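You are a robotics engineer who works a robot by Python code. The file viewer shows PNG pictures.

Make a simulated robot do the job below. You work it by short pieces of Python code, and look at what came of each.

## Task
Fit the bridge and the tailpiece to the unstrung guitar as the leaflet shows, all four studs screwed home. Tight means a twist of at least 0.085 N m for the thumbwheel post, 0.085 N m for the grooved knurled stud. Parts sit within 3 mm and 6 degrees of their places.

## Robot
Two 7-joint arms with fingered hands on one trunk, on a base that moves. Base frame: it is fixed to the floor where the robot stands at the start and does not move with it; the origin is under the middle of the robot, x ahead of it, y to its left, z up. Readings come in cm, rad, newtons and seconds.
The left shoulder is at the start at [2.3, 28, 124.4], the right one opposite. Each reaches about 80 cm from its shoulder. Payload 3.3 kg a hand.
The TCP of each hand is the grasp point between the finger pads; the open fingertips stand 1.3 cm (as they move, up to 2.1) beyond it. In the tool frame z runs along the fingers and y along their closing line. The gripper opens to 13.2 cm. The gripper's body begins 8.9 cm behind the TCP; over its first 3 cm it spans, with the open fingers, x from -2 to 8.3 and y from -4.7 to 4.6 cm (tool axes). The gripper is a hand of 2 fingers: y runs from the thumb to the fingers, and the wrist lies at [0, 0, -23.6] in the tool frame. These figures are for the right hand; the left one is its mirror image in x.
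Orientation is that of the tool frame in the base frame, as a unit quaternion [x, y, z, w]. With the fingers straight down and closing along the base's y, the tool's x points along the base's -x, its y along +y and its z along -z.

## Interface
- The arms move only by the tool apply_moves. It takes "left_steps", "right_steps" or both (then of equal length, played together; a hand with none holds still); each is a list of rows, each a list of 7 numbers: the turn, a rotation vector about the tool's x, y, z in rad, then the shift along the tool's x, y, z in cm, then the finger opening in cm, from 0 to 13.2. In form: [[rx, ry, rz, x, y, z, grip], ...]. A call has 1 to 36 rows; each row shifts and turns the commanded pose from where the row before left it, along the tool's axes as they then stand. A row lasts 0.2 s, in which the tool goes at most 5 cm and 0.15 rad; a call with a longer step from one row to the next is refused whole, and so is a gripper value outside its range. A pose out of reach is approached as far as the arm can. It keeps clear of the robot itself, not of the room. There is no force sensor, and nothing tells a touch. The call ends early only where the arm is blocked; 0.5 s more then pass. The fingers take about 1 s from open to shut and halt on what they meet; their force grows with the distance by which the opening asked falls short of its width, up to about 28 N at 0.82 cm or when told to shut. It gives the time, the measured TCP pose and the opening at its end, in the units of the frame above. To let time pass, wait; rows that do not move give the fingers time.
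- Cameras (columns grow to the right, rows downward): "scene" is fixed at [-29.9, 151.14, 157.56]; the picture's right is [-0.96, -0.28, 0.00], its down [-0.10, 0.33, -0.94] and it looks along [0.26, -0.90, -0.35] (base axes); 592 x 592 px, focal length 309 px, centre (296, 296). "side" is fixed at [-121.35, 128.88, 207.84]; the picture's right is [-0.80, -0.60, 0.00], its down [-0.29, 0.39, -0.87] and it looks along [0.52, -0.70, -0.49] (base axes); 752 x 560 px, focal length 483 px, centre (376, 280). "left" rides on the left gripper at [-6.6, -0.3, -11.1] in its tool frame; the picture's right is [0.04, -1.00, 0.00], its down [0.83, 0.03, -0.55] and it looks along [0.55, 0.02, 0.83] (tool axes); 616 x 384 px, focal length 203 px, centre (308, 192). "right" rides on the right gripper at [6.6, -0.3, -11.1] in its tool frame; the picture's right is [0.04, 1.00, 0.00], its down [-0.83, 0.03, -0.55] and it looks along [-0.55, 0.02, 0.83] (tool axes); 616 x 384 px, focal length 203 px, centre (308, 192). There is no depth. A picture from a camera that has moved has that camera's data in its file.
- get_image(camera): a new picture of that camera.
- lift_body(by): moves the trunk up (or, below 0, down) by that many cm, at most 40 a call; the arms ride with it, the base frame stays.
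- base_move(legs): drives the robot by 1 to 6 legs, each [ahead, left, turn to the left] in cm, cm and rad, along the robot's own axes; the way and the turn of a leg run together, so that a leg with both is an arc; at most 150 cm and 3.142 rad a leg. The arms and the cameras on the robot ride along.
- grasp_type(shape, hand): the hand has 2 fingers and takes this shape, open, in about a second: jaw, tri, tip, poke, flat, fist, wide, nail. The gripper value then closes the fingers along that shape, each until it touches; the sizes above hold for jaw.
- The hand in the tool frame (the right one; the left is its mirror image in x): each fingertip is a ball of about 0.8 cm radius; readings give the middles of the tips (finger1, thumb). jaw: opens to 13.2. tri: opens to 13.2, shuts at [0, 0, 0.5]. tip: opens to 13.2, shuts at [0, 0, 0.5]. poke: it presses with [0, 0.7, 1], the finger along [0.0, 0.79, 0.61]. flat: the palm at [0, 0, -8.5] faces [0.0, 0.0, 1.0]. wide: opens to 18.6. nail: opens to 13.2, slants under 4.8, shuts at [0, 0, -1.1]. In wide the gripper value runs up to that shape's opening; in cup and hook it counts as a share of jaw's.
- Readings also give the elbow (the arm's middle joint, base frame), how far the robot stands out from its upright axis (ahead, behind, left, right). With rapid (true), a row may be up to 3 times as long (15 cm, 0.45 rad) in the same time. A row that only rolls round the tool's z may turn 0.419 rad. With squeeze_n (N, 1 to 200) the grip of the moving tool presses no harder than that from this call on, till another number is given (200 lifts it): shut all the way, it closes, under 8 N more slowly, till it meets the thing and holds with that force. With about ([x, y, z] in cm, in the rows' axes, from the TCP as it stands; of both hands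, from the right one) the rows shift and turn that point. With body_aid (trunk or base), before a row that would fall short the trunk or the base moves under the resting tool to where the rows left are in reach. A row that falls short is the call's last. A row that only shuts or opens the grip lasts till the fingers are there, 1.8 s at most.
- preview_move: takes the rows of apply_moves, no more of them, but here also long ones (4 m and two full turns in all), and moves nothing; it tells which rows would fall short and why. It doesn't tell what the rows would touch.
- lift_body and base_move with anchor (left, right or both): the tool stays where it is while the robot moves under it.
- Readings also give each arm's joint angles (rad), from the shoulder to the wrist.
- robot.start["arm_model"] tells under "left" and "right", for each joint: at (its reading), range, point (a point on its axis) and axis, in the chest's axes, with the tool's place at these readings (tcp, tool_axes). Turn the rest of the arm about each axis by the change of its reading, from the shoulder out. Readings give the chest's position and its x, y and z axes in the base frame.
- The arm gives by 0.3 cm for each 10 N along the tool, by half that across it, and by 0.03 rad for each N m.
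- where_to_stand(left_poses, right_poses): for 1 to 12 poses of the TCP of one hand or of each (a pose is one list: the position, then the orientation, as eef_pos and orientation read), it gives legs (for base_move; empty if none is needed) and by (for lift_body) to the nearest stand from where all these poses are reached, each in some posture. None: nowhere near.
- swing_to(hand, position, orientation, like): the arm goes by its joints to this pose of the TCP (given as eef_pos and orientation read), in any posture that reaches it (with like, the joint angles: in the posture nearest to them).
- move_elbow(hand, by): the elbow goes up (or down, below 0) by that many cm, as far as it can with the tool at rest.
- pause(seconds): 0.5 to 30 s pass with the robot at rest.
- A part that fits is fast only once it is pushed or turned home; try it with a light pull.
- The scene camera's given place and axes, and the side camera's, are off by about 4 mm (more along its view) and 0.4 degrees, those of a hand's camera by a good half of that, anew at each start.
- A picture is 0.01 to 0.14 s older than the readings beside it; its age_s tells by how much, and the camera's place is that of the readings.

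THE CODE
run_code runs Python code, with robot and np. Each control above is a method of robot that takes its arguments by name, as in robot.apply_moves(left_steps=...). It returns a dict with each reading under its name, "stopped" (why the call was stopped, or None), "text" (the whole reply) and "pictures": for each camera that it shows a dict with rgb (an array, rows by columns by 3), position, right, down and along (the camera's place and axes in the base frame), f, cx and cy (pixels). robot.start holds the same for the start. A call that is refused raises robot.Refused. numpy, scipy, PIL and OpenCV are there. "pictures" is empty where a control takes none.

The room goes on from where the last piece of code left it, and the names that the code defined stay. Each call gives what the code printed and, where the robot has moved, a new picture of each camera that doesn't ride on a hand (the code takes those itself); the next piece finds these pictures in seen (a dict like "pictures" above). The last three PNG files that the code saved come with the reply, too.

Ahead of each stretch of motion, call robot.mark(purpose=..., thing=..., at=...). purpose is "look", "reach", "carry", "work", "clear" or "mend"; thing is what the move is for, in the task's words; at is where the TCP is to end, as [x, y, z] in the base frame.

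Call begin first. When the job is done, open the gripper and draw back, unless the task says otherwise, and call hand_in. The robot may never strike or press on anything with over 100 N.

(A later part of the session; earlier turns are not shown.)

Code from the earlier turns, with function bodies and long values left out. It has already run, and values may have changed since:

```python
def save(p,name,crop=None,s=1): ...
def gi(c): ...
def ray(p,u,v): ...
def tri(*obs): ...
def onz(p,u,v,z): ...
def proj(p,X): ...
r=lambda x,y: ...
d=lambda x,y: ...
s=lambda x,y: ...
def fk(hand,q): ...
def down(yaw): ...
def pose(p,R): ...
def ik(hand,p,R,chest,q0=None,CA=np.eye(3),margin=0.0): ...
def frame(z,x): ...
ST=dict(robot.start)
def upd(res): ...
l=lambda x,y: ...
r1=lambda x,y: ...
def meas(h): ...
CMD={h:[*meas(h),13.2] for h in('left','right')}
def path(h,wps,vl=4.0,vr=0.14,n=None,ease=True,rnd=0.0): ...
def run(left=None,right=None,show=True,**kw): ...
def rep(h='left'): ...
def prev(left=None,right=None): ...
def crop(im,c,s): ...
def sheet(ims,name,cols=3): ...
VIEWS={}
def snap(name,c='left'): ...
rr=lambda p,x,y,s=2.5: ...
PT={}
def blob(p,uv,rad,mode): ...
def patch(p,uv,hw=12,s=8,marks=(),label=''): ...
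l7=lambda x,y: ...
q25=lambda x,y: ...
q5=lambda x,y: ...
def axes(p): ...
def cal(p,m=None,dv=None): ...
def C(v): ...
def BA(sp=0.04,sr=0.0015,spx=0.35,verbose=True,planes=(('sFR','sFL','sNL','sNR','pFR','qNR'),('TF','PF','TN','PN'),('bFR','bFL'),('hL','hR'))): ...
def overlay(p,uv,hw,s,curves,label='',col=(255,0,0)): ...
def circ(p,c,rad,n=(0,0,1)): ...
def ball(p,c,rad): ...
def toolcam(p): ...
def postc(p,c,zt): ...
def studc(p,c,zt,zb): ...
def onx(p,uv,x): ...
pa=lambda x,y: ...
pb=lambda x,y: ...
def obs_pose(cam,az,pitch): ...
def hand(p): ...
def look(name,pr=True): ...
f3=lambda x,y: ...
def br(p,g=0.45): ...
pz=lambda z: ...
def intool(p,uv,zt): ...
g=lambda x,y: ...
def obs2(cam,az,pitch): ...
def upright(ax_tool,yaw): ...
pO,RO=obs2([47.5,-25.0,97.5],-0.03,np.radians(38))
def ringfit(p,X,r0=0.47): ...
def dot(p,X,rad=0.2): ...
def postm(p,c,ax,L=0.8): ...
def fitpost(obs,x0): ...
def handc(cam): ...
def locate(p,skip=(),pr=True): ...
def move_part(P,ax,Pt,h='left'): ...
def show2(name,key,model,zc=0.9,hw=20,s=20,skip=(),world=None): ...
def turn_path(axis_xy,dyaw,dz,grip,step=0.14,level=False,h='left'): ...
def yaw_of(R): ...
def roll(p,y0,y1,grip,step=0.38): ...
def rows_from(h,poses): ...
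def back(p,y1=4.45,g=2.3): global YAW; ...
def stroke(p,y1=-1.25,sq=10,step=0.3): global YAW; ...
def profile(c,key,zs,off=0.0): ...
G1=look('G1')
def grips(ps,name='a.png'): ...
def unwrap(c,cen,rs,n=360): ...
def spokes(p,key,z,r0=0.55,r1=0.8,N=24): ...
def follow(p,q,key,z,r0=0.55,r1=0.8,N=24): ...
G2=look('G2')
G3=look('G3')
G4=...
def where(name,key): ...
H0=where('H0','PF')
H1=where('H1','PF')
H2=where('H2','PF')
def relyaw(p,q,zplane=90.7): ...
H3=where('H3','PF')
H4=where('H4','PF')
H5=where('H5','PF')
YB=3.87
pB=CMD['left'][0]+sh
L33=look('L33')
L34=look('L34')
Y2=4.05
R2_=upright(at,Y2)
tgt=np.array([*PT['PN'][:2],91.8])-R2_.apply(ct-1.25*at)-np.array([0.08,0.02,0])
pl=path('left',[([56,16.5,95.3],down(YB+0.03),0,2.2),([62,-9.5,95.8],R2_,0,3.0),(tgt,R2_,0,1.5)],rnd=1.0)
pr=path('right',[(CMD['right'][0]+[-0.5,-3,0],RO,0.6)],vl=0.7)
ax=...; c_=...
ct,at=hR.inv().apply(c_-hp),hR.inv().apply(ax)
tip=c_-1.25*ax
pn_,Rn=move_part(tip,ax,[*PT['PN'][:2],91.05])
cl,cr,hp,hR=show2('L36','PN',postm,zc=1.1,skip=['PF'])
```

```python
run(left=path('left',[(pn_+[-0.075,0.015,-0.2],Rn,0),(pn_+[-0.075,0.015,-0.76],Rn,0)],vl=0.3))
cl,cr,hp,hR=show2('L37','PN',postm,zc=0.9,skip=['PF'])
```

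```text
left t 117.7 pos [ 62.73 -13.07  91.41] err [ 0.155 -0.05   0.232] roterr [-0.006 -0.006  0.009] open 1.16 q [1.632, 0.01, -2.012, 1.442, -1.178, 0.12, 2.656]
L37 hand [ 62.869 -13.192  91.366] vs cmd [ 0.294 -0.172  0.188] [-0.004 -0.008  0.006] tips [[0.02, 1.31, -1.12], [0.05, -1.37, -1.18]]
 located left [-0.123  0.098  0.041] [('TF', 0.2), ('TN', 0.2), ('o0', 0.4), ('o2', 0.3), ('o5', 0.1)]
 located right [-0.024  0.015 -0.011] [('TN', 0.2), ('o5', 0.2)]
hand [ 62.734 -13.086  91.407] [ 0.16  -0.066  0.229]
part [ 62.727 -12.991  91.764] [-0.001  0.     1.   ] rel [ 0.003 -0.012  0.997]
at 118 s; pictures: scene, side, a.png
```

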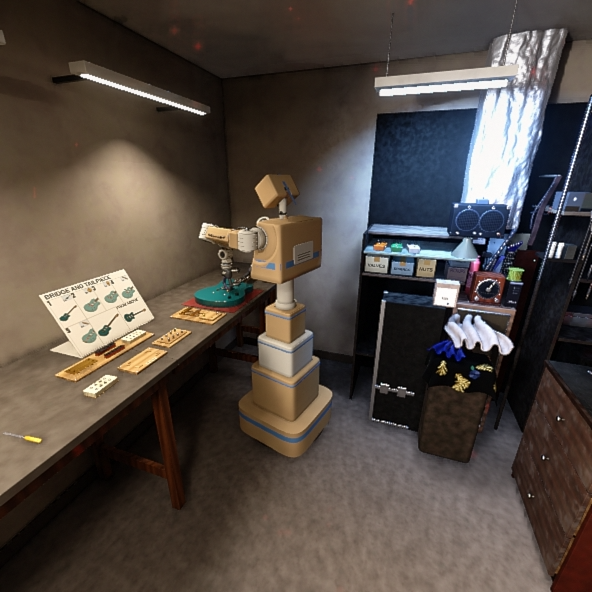

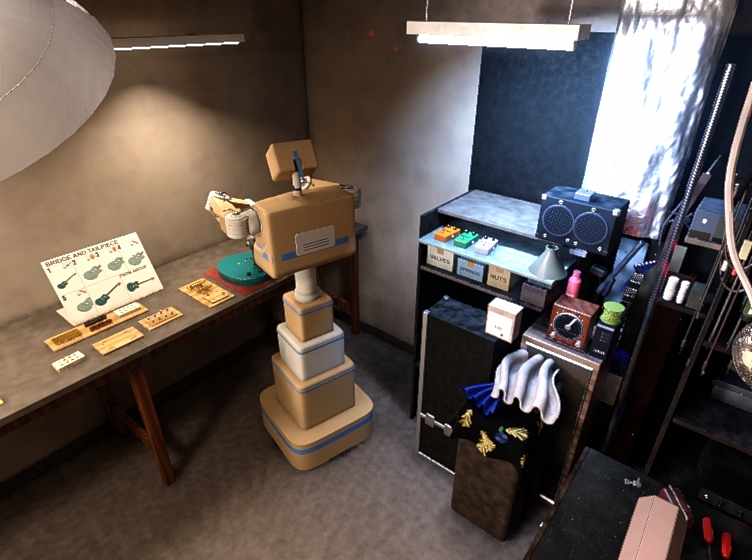

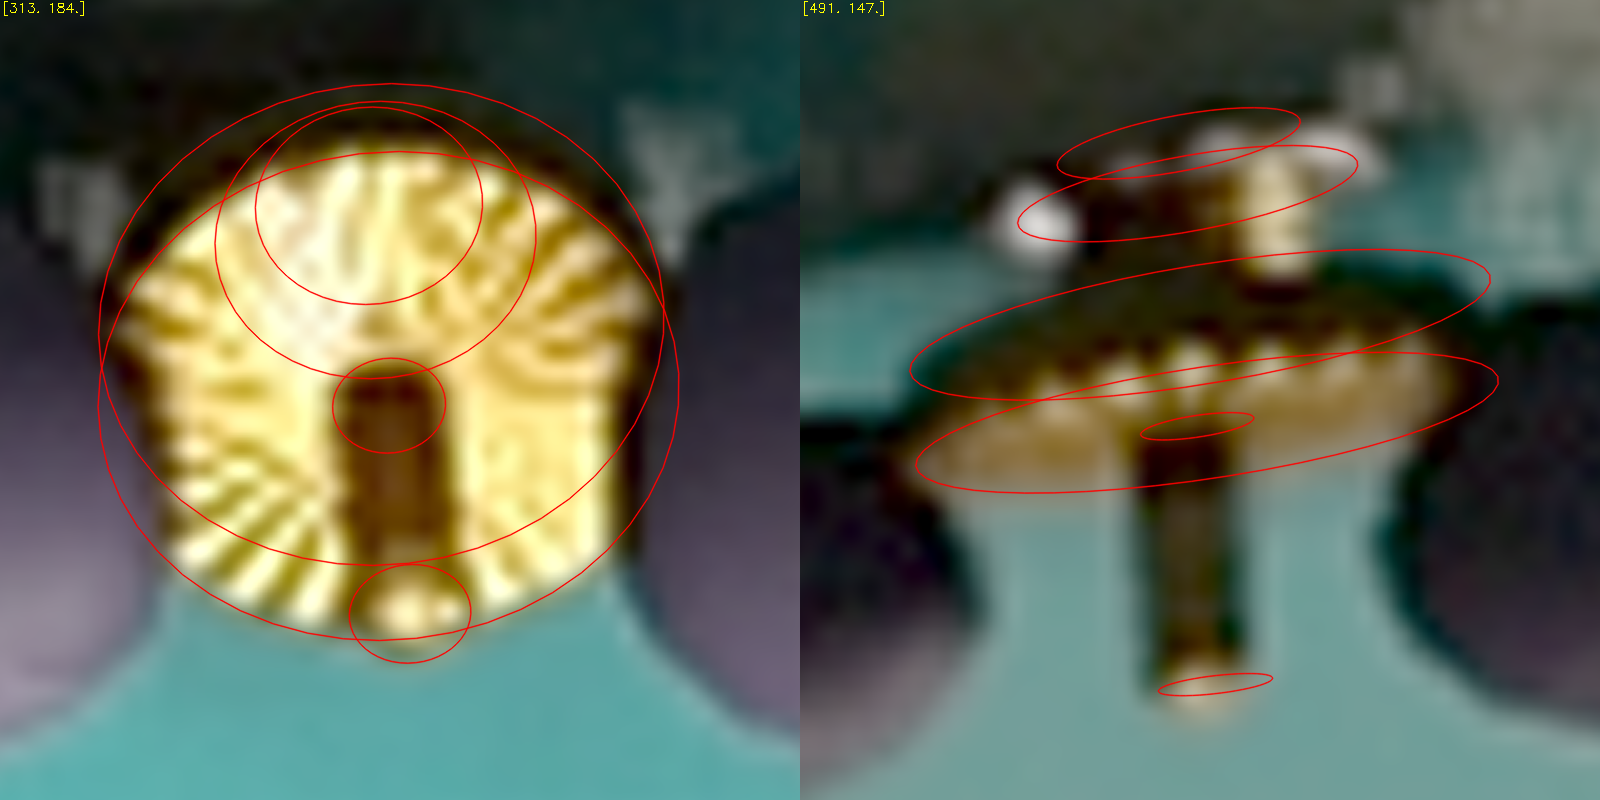

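```python
robot.mark(purpose='work',thing='thumbwheel post',at=[62.7,-13.0,90.3])
AXY=PT['PN'][:2]-np.array([0.13,-0.04])
pl=turn_path(AXY,-1.12,-0.04,0,level=True)[:-1]
pA=np.array([*AXY,pl[-1][0][2]-0.02]);y_=Y2-1.12-0.07
pl+=[(pA,down(y_),0)]+roll(pA,y_,-1.4,0,step=0.28)
run(left=pl);YAW=-1.4
_=where('L38','PN')
pA[2]=91.05
back(pA,4.2)
cl,cr,hp,hR=show2('L39','PN',postm,world=PT['PN']+[0,0,0.89],hw=32,s=12,skip=['PF']);print(ST['left_joint angles'])
```

```text
left t 123.3 pos [ 62.85 -12.91  91.31] err [0.257 0.029 0.186] roterr [-0.005 -0.003  0.003] open 1.19 q [1.813, -0.044, -2.316, 1.581, -0.81, 0.222, -2.613]
L38 hand [ 62.747 -12.933  91.234] vs cmd [0.154 0.006 0.11 ] [-0.005 -0.003  0.002] tips [[0.02, 1.31, -1.12], [0.05, -1.37, -1.18]] open 1.19
L39 hand [ 62.842 -13.075  91.175] vs cmd [ 0.249 -0.136  0.125] [-0.002 -0.005  0.006] tips [[-0.02, 2.05, -1.08], [0.02, -1.95, -1.27]]
 located left [-0.031  0.085 -0.019] [('TF', 0.1), ('TN', 0.2), ('o0', 0.3), ('o2', 0.2), ('o5', 0.3)]
 located right [-0.036  0.057 -0.006] [('o5', 0.0)]
hand [ 62.808 -12.978  91.162] [ 0.215 -0.039  0.112]
part [ 62.723 -12.979  91.657] [0. 0. 1.] rel [0.   0.   0.89]
[1.552, 0.091, -1.857, 1.484, -1.278, -0.012, 2.761]
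at 128 s; pictures: scene, side, a.png
```

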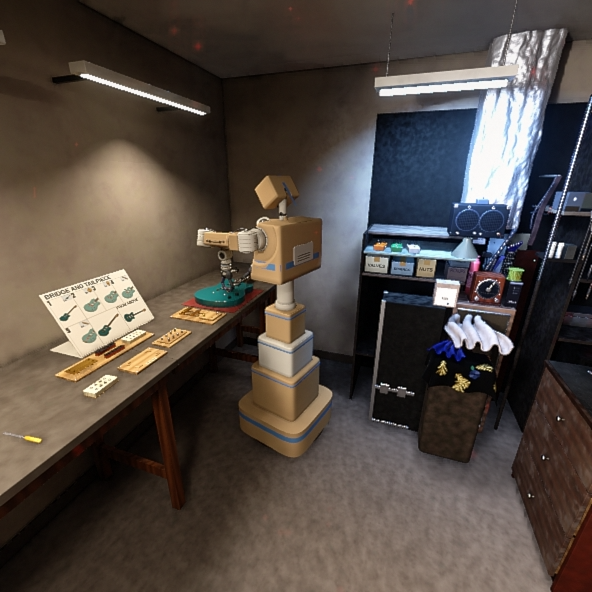

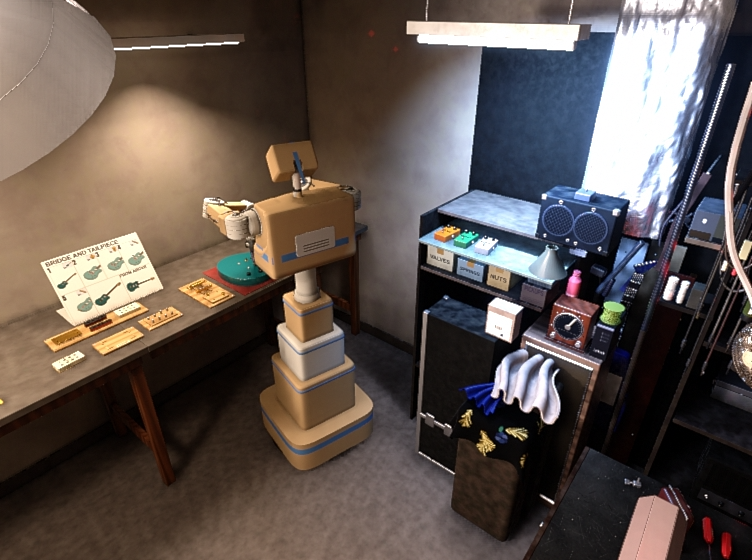

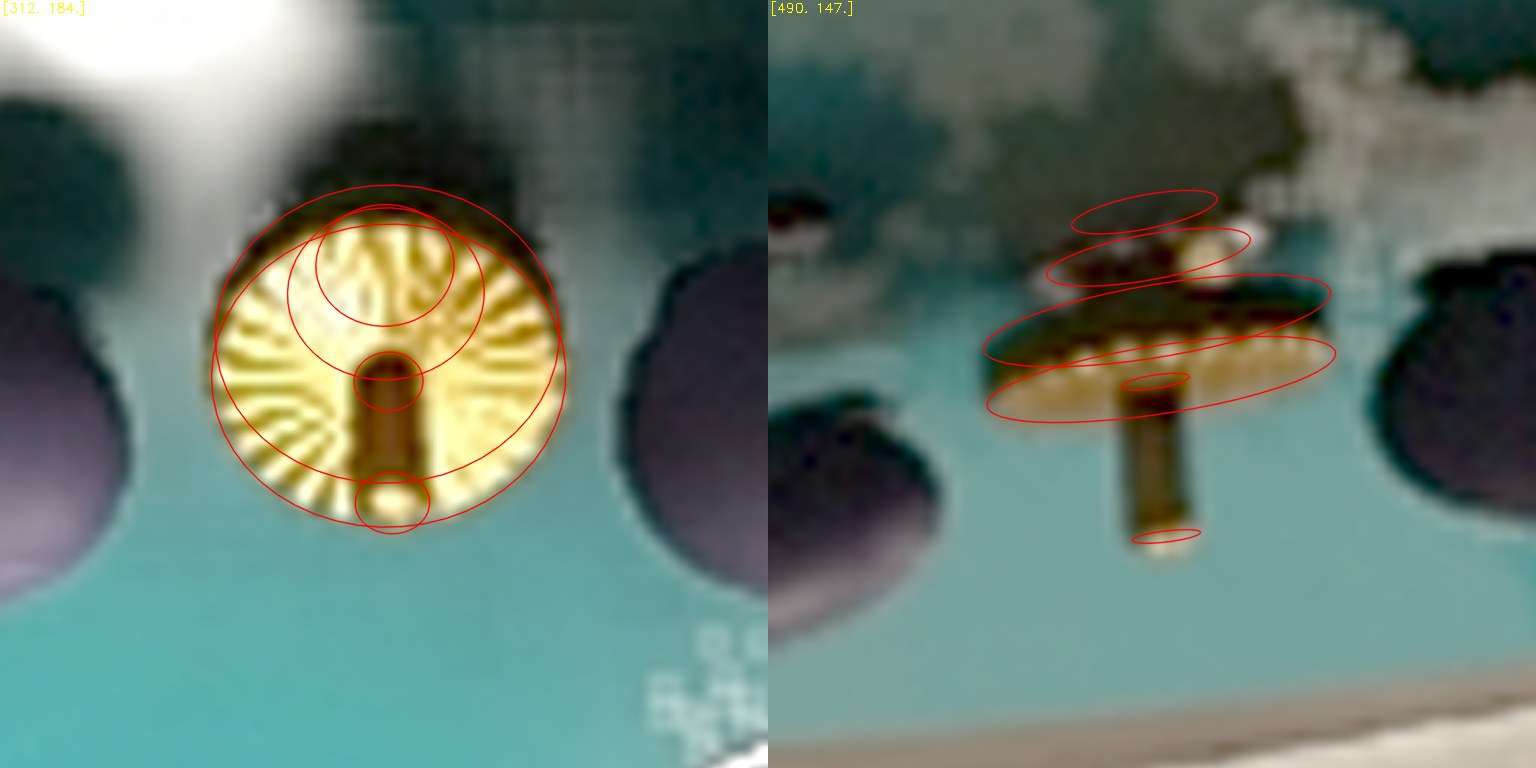

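```python
def recentre(p,hp,key,z,gain=0.6):
    d_=np.array([*PT[key][:2],z])-hp;return p+d_*np.array([gain,gain,0.9])
for k,(zh,top) in enumerate(((91.1,0.775),(91.0,0.66))):
    pA=recentre(pA,hp,'PN',zh)
    run(left=[(pA,down(YAW),2.3)],show=False) if False else None
    stroke(pA,-1.5)
    back(pA,4.2)
    cl,cr,hp,hR=show2('L4%d'%k,'PN',postm,world=PT['PN']+[0,0,top],hw=32,s=12,skip=['PF'])
```

```text
left t 133.4 pos [ 62.85 -12.95  91.35] err [ 0.307 -0.01   0.356] roterr [-0.004 -0.004  0.003] open 1.15 q [1.826, -0.047, -2.316, 1.588, -0.812, 0.227, -2.705]
L40 hand [ 62.802 -13.08   91.069] vs cmd [ 0.26  -0.14   0.075] [ 0.001 -0.001  0.008] tips [[-0.03, 1.83, -1.13], [0.07, -2.02, -1.21]]
 located left [-0.097  0.134 -0.03 ] [('TF', 0.1), ('TN', 0.1), ('o0', 0.2), ('o2', 0.1), ('o5', 0.1)]
 located right [-0.03   0.044 -0.008] [('o5', 0.0)]
hand [ 62.699 -12.94   91.04 ] [ 0.156 -0.001  0.046]
part [ 62.723 -12.979  91.542] [0. 0. 1.] rel [0.    0.    0.775]
left t 143.4 pos [ 62.76 -12.99  91.04] err [ 0.203 -0.027  0.082] roterr [-0.003 -0.003 -0.001] open 1.2 q [1.819, -0.059, -2.335, 1.58, -0.789, 0.227, -2.705]
L41 hand [ 62.706 -13.005  91.052] vs cmd [ 0.149 -0.042  0.094] [-0.001 -0.005  0.01 ] tips [[0.02, 1.89, -1.12], [0.0, -2.04, -1.29]]
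 located left [ 0.007  0.054 -0.058] [('TF', 0.0), ('TN', 0.3), ('o0', 0.2), ('o2', 0.1), ('o5', 0.2)]
 located right [-0.033  0.05  -0.007] [('o5', 0.0)]
hand [ 62.708 -12.946  90.996] [0.151 0.017 0.038]
part [ 62.723 -12.979  91.427] [0. 0. 1.] rel [0.   0.   0.66]
at 148 s; pictures: scene, side, a.png
```

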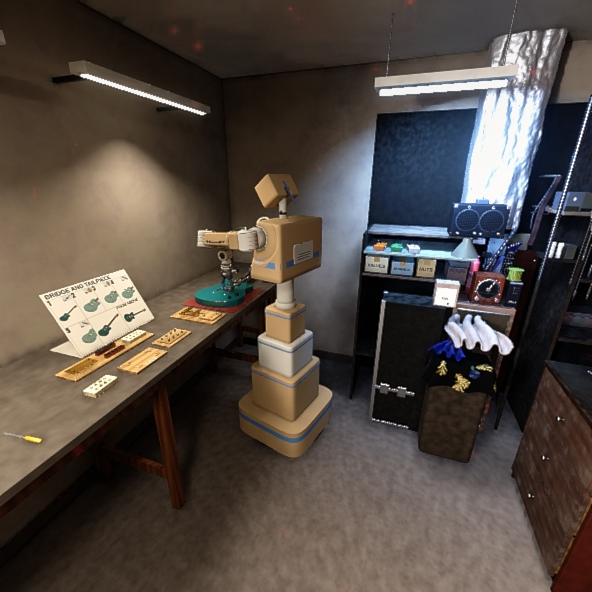

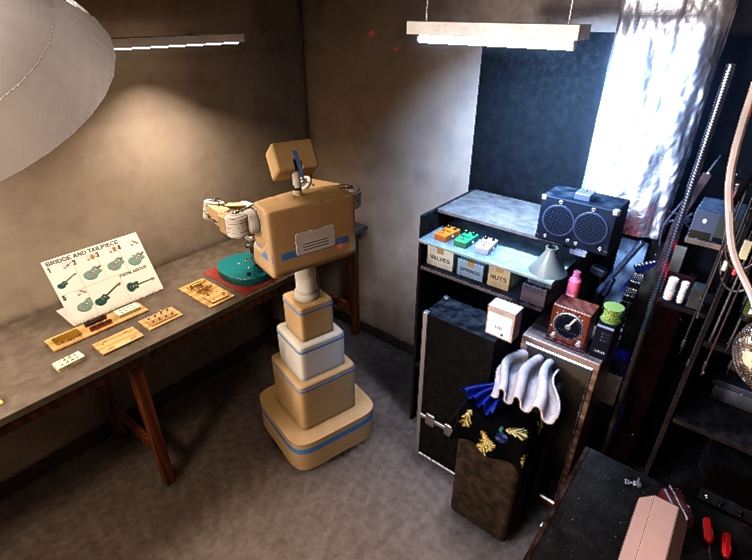

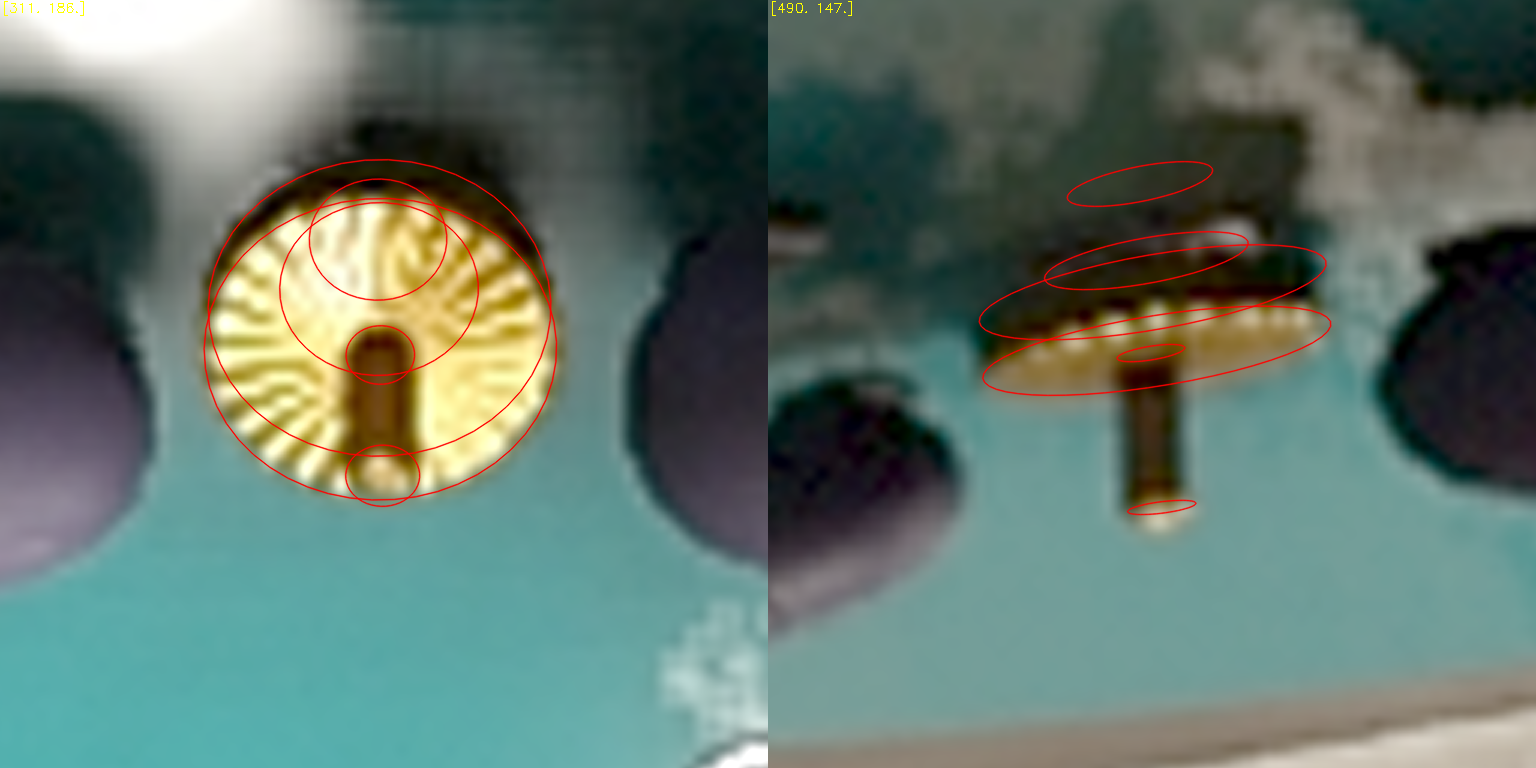

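```python
pA=recentre(pA,hp,'PN',90.94)
stroke(pA,-1.5)
back(pA,2.3)
cl,cr,hp,hR=show2('L42','PN',postm,world=PT['PN']+[0,0,0.55],hw=32,s=12,skip=['PF'])
```

```text
left t 153.2 pos [ 62.8  -13.1   91.13] err [ 0.233 -0.117  0.222] roterr [-0.003 -0.003  0.001] open 1.03 q [1.827, -0.07, -2.358, 1.581, -0.764, 0.232, -2.691]
L42 hand [ 62.798 -13.086  90.98 ] vs cmd [ 0.231 -0.103  0.072] [-0.002 -0.005  0.008] tips [[0.06, 2.0, -1.03], [0.03, -1.96, -1.08]]
 located left [-0.033  0.014  0.024] [('TN', 0.1), ('o0', 0.2), ('o2', 0.0), ('o5', 0.1)]
 located right [ 0.009  0.053 -0.03 ] [('TN', 0.2), ('o5', 0.2)]
hand [ 62.767 -13.07   91.005] [ 0.201 -0.087  0.097]
part [ 62.723 -12.979  91.317] [0. 0. 1.] rel [0.   0.   0.55]
at 157 s; pictures: scene, side, a.png
```

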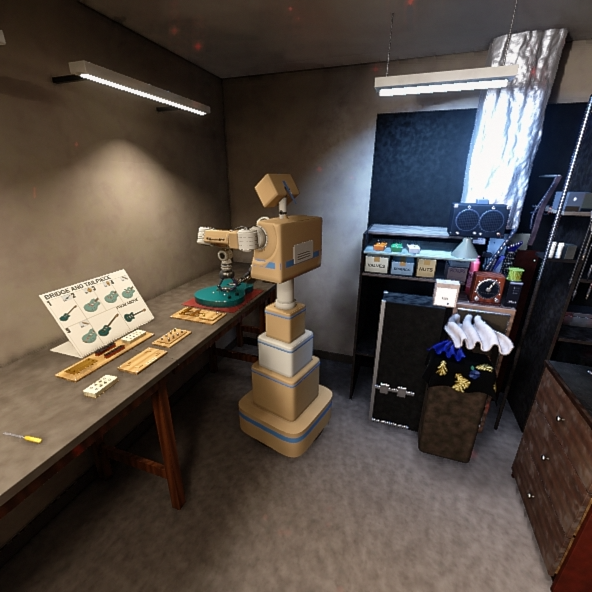

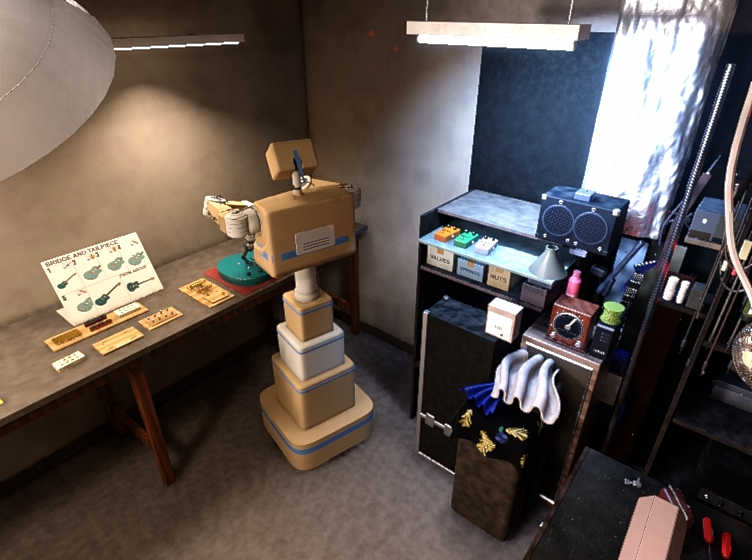

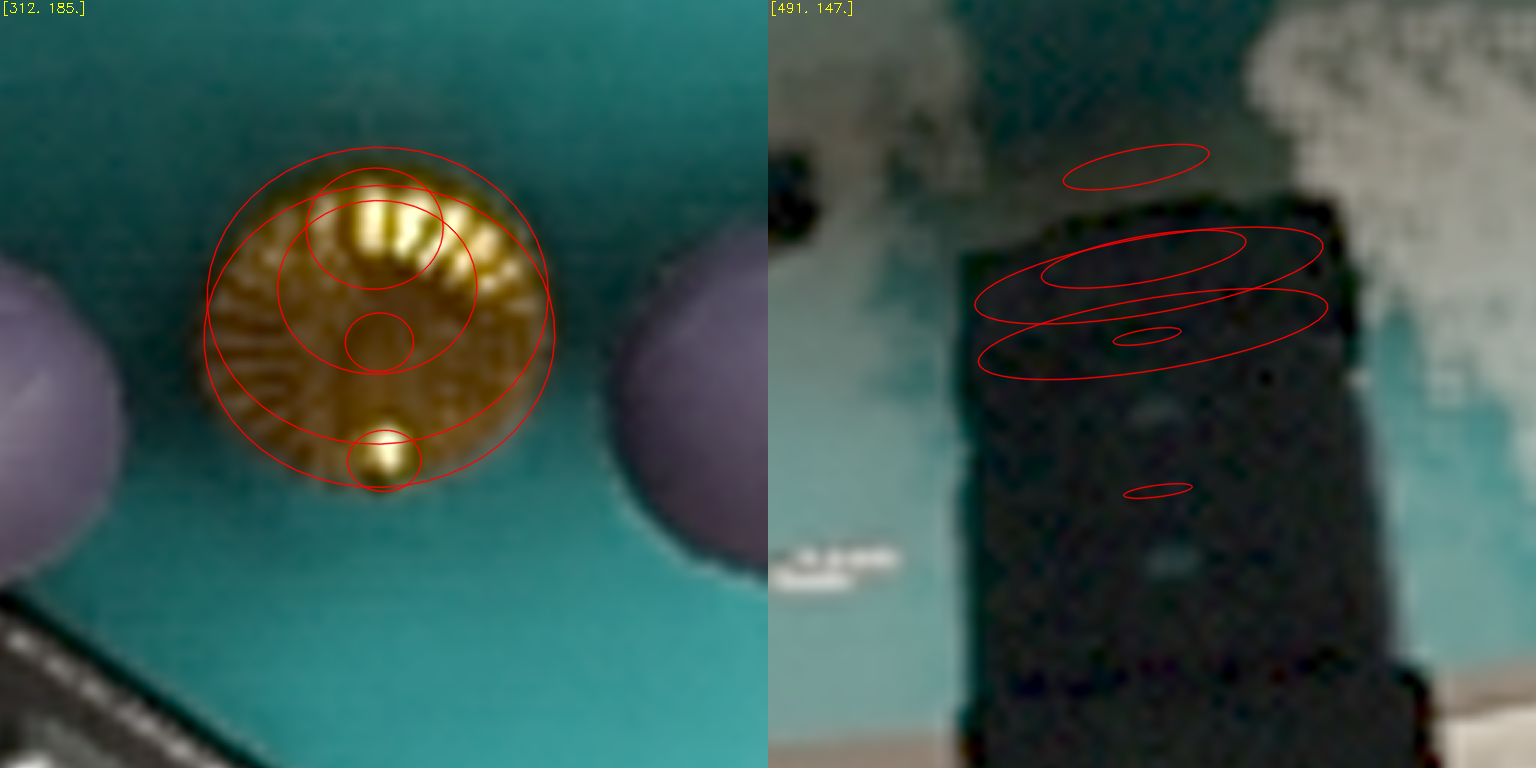

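```python
pA=recentre(pA,hp,'PN',90.87)
stroke(pA,-0.35,sq=12)
K0=where('K0','PN')
run(left=[(pA,down(YAW-0.11),0)],show=False);YAW-=0.11
K1=where('K1','PN')
sheet(follow(K0[0],K1[0],'PN',0.5),'b.png',1)
grips([K0[0],K1[0]])
```

```text
left t 160.0 pos [ 62.77 -13.04  90.85] err [ 0.23  -0.112  0.064] roterr [-0.005 -0.003  0.   ] open 1.12 q [1.759, -0.024, -2.258, 1.555, -0.88, 0.183, -1.607]
K0 hand [ 62.664 -13.01   90.921] vs cmd [ 0.124 -0.082  0.135] [-0.003 -0.001 -0.001] tips [[0.07, 1.38, -1.11], [-0.04, -1.5, -0.97]] open 1.12
K1 hand [ 62.607 -12.971  90.908] vs cmd [ 0.067 -0.043  0.122] [-0.003 -0.001  0.002] tips [[0.07, 1.38, -1.11], [-0.04, -1.5, -0.97]] open 1.12
hand turned -0.108, wheel turned -0.006 (mod 0.262), coherence 0.98
at 161 s; pictures: scene, side, b.png, a.png
```

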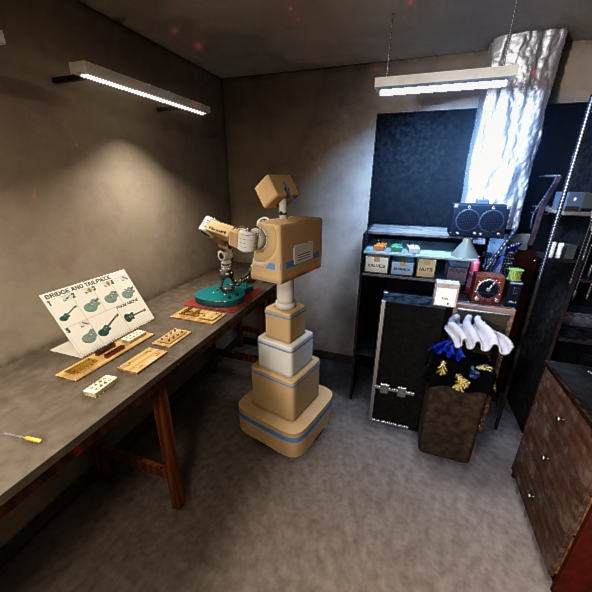

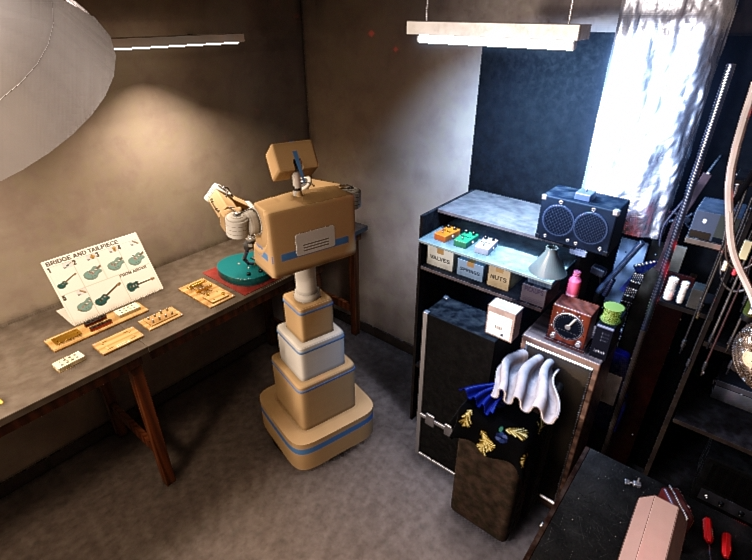

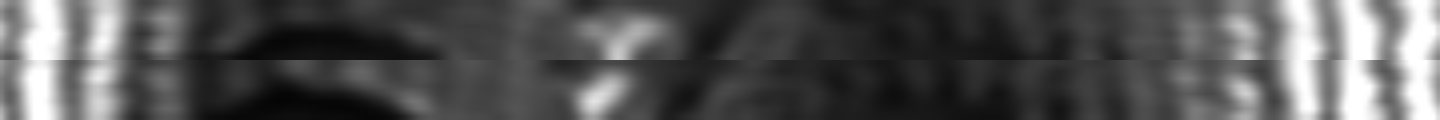

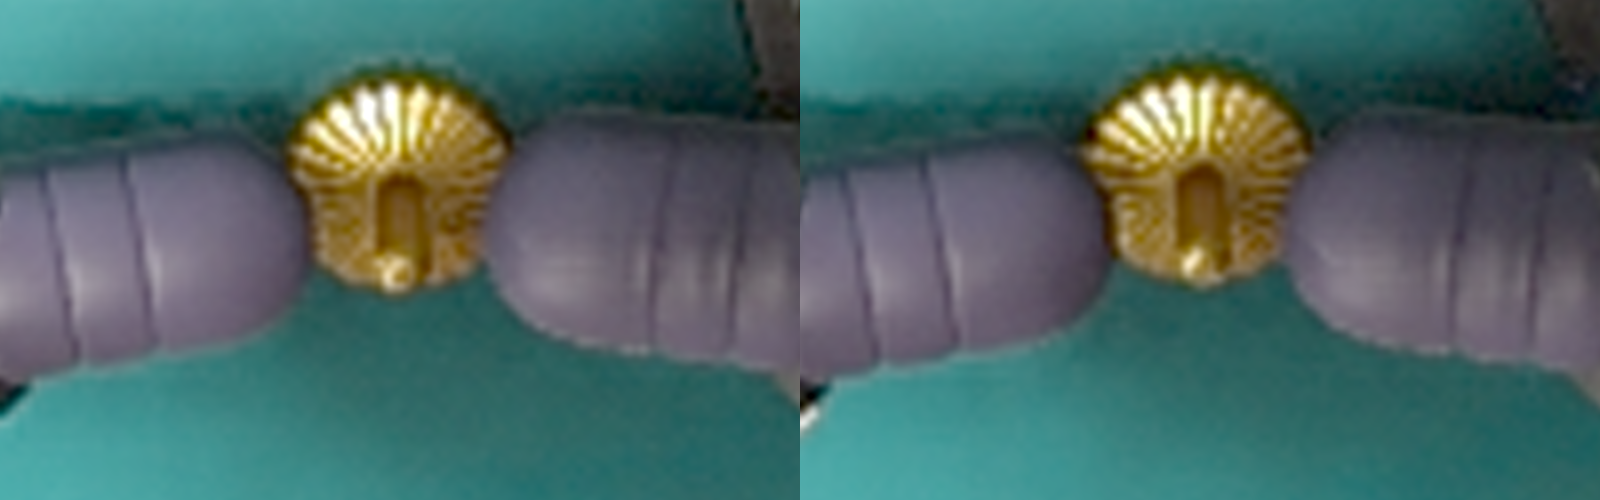

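```python
pP=pA+[0.06,0.0,0];pP[2]=89.63
run(left=[(pA+(pP-pA)*t,down(YAW-0.2*t),0) for t in(0.25,0.6,0.9,1.0)],show=False);YAW-=0.2
run(left=[(pP,down(YAW),0)],squeeze_n=200,show=False)
K2=where('K2','PN')
run(left=[(pP,down(YAW-d_),0) for d_ in(0.1,0.24,0.36)],show=False);YAW-=0.36
K3=where('K3','PN')
_=follow(K1[0],K2[0],'PN',0.5);_=follow(K2[0],K3[0],'PN',0.5)
grips([K2[0],K3[0]])
```

```text
K2 hand [ 62.636 -13.031  90.573] vs cmd [ 0.035 -0.102  0.943] [-0.01   0.001  0.007] tips [[-0.01, 1.49, -1.29], [-0.01, -1.41, -1.39]] open 1.66
K3 hand [ 62.691 -13.096  90.569] vs cmd [ 0.091 -0.168  0.939] [ 0.    -0.001  0.01 ] tips [[-0.01, 1.49, -1.29], [-0.01, -1.41, -1.39]] open 1.6
hand turned -0.194, wheel turned -0.091 (mod 0.262), coherence 0.99
hand turned -0.357, wheel turned 0.049 (mod 0.262), coherence 0.98
at 163 s; pictures: scene, side, a.png
```

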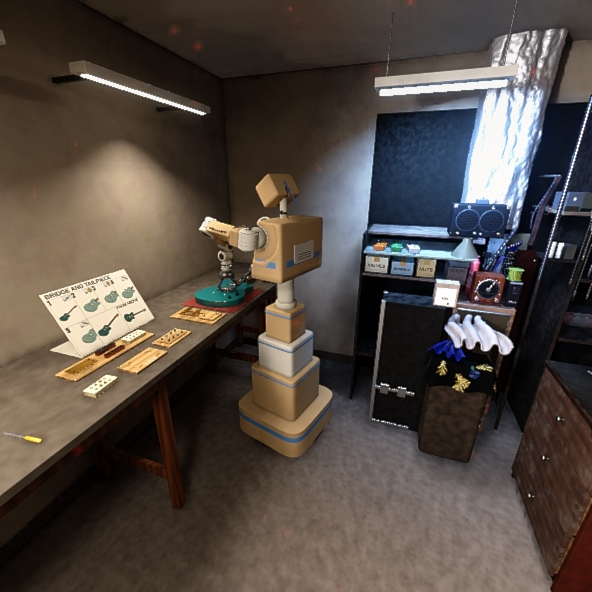

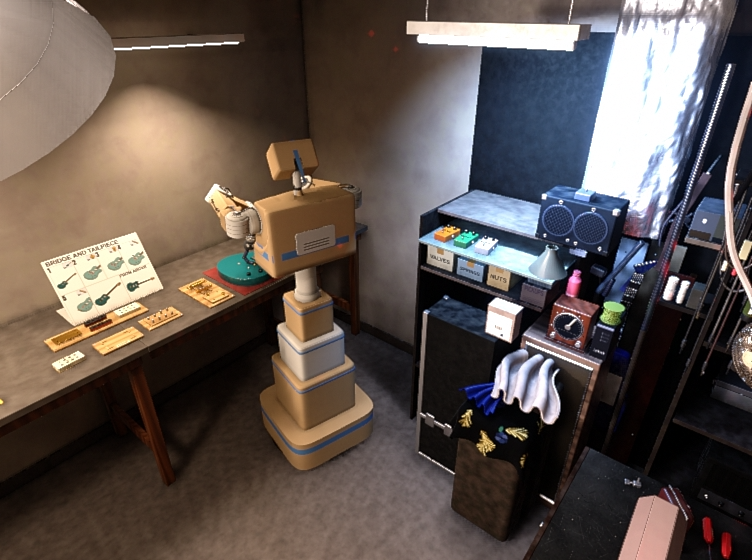

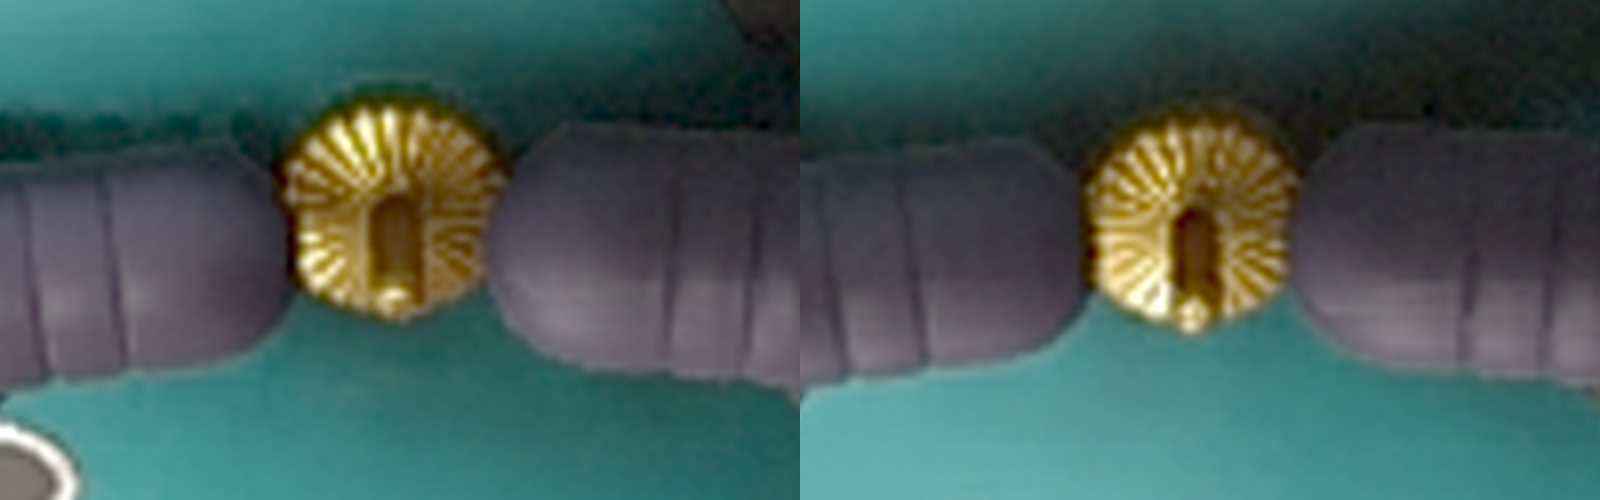

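```python
def spokefit(p,key,z,r0=0.5,r1=0.8,N=24,skip=()):
    """spoke phase (as an angle of the wheel) with the centre fitted too"""
    from scipy.ndimage import gaussian_filter1d as gf
    c=locate(p,skip=[key,*skip],pr=False);best=None;th=np.radians(np.arange(360))
    def amp(d):
        U=unwrap(c,PT[key]+[d[0],d[1],z],np.linspace(r0,r1,7));U=np.log(np.clip(U,8,255));h=U-gf(U,6,axis=1,mode='wrap')
        e=h*np.exp(-1j*N*th);loc=gf(e.real.mean(0),10,mode='wrap')+1j*gf(e.imag.mean(0),10,mode='wrap')
        return (loc/(abs(loc)+0.03)).mean()
    g=np.arange(-0.14,0.141,0.02);cand=[(x,y) for x in g for y in g];a=[amp(d) for d in cand];i=int(np.argmax(np.abs(a)))
    return round(float(-np.angle(a[i])/N),3),round(abs(a[i]),2),np.round(cand[i],2)
run(left=[(pP,down(YAW-0.12),0)],show=False);YAW-=0.12
K4=where('K4','PN')
for v in('K0','K1','K2','K3','K4'): print(v,spokefit(VIEWS[v],'PN',0.5,skip=['PF']))
for v,p in(('G1',G1),('G2',G2),('L27',VIEWS['L27']),('G3',G3),('G4',G4),('H0',H0[0]),('H1',H1[0]),('H2',H2[0]),('H3',H3[0]),('H4',H4[0]),('H5',H5[0])): print(v,spokefit(p,'PF',0.5))
R_=snap('K4r','right');cr=locate(R_,skip=['PN','PF','o0'])
sheet([overlay(br(cr,0.45),proj(cr,PT['PN']+[0,0,0.9]).round(),70,8,postm(cr,PT['PN']+[0,0,0.5],[0,0,1])[:2])],'a.png')
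```

```text
K4 hand [ 62.718 -13.198  90.545] vs cmd [ 0.118 -0.27   0.915] [-0.007 -0.009  0.014] tips [[0.01, 1.46, -1.16], [-0.01, -1.41, -1.39]] open 1.59
K0 (0.006, np.float64(0.52), array([-0.02, -0.06]))
K1 (0.052, np.float64(0.51), array([-0.04, -0.1 ]))
K2 (-0.094, np.float64(0.63), array([ 0.  , -0.06]))
K3 (-0.046, np.float64(0.67), array([ 0.  , -0.06]))
K4 (-0.036, np.float64(0.62), array([ 0.  , -0.08]))
G1 (-0.012, np.float64(0.58), array([-0.04, -0.04]))
G2 (-0.023, np.float64(0.56), array([-0.04, -0.04]))
L27 (-0.115, np.float64(0.52), array([ 0.04, -0.04]))
G3 (-0.022, np.float64(0.54), array([-0.04, -0.04]))
G4 (0.076, np.float64(0.48), array([0.04, 0.  ]))
H0 (-0.109, np.float64(0.49), array([ 0.06, -0.06]))
H1 (0.07, np.float64(0.47), array([0.02, 0.02]))
H2 (0.083, np.float64(0.52), array([ 0.02, -0.02]))
H3 (-0.055, np.float64(0.49), array([-0.08,  0.  ]))
H4 (0.066, np.float64(0.5), array([ 0.  , -0.04]))
H5 (0.042, np.float64(0.47), array([-0.02, -0.02]))
 located right [-0.034  0.059 -0.056] [('TN', 0.2), ('o5', 0.2)]
at 164 s; pictures: scene, side, a.png
```

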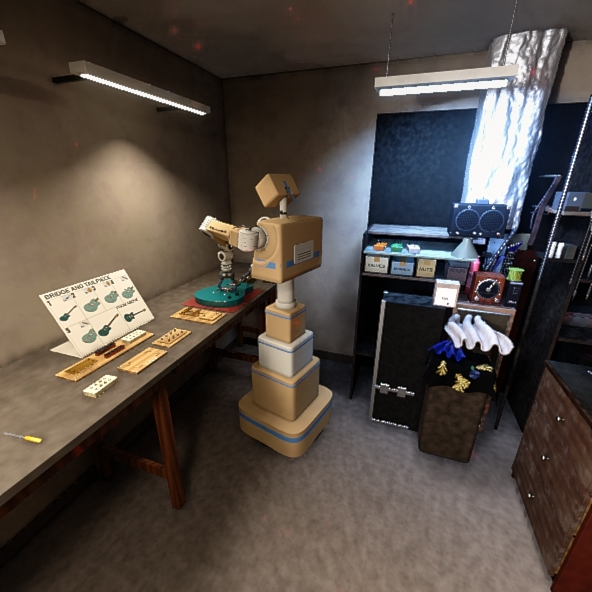

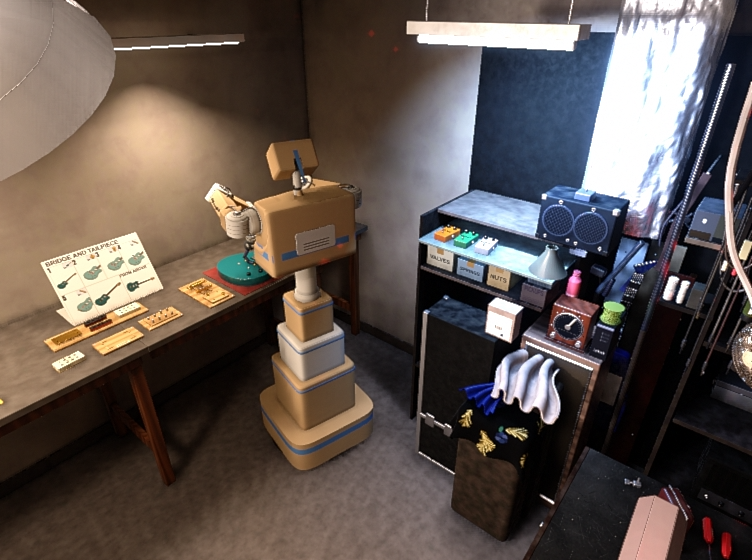

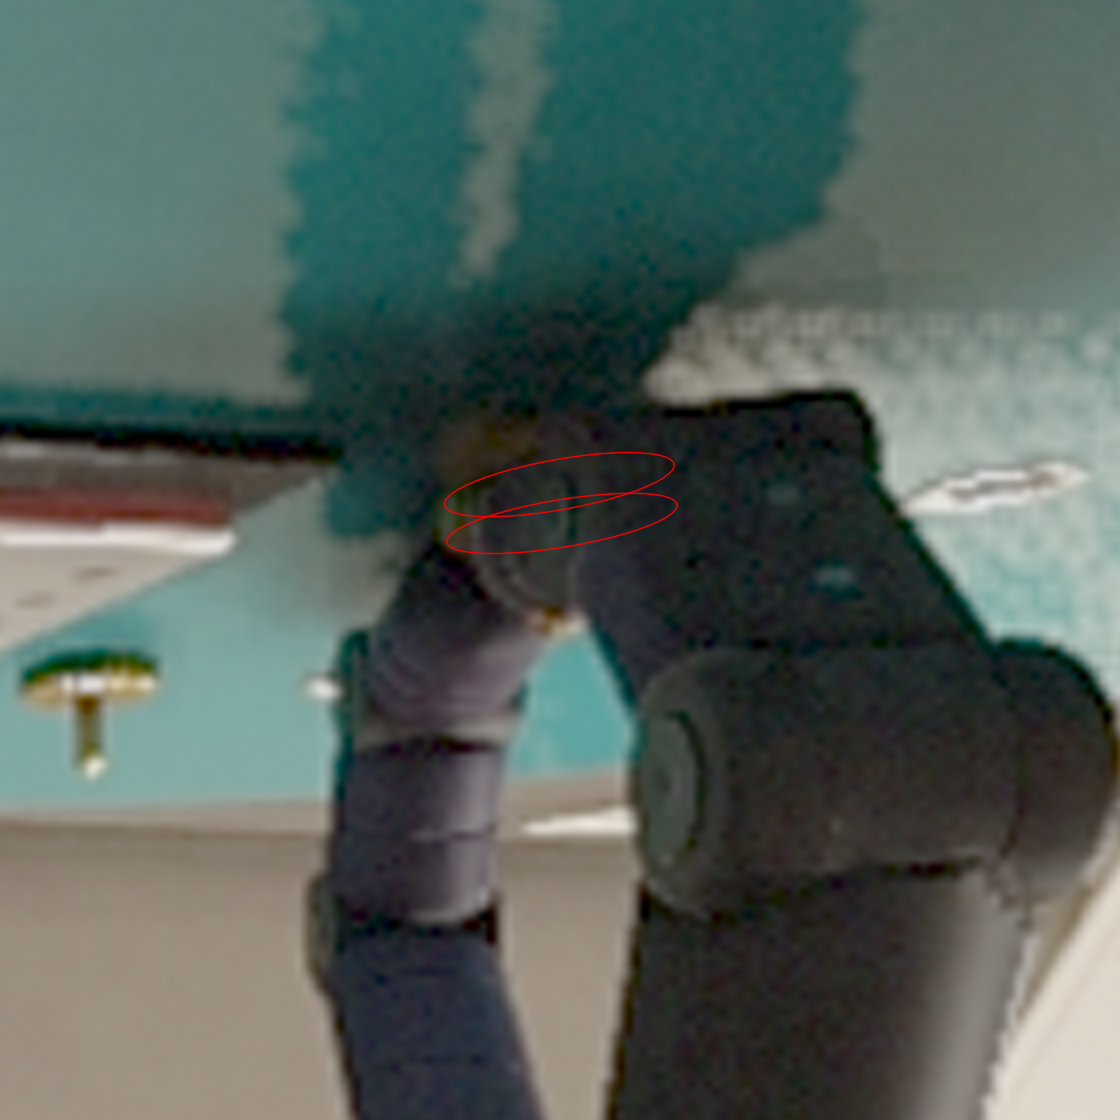

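```python
robot.mark(purpose='clear',thing='thumbwheel post',at=[62.7,-13.0,93.5])
pU=pP+[0,0,0.9]
run(left=[(pP+[0,0,0.45],down(YAW),0),(pU,down(YAW),0)],show=False)
K5=where('K5','PN')
run(left=[(pU,down(YAW),2.6)],show=False)
K6=where('K6','PN')
relyaw(K4[0],K5[0]);relyaw(K5[0],K6[0])
for v in('K5','K6'): print(v,spokefit(VIEWS[v],'PN',0.5,skip=['PF']))
grips([K4[0],K5[0],K6[0]])
```

```text
K5 hand [ 62.764 -13.155  90.765] vs cmd [ 0.164 -0.227  0.235] [-0.002 -0.007  0.009] tips [[-0.04, 1.45, -1.11], [-0.01, -1.44, -1.2]] open 1.11
K6 hand [ 62.664 -12.944  90.593] vs cmd [ 0.064 -0.016  0.063] [ 0.001 -0.006  0.005] tips [[-0.04, 2.24, -0.98], [-0.07, -2.13, -1.03]] open 2.59
104 pts; move [ 0.08  -0.03   0.127] turn mrad [ 6.954  2.528 -4.42 ] sd [0.156 0.203 0.129] median res 0.40634696982515095
102 pts; move [-0.126  0.189 -0.212] turn mrad [ 2.561  0.319 -3.429] sd [0.134 0.142 0.127] median res 0.4465679314600379
K5 (-0.032, np.float64(0.6), array([ 0.  , -0.06]))
K6 (-0.021, np.float64(0.6), array([ 0.  , -0.08]))
at 165 s; pictures: scene, side, a.png
```

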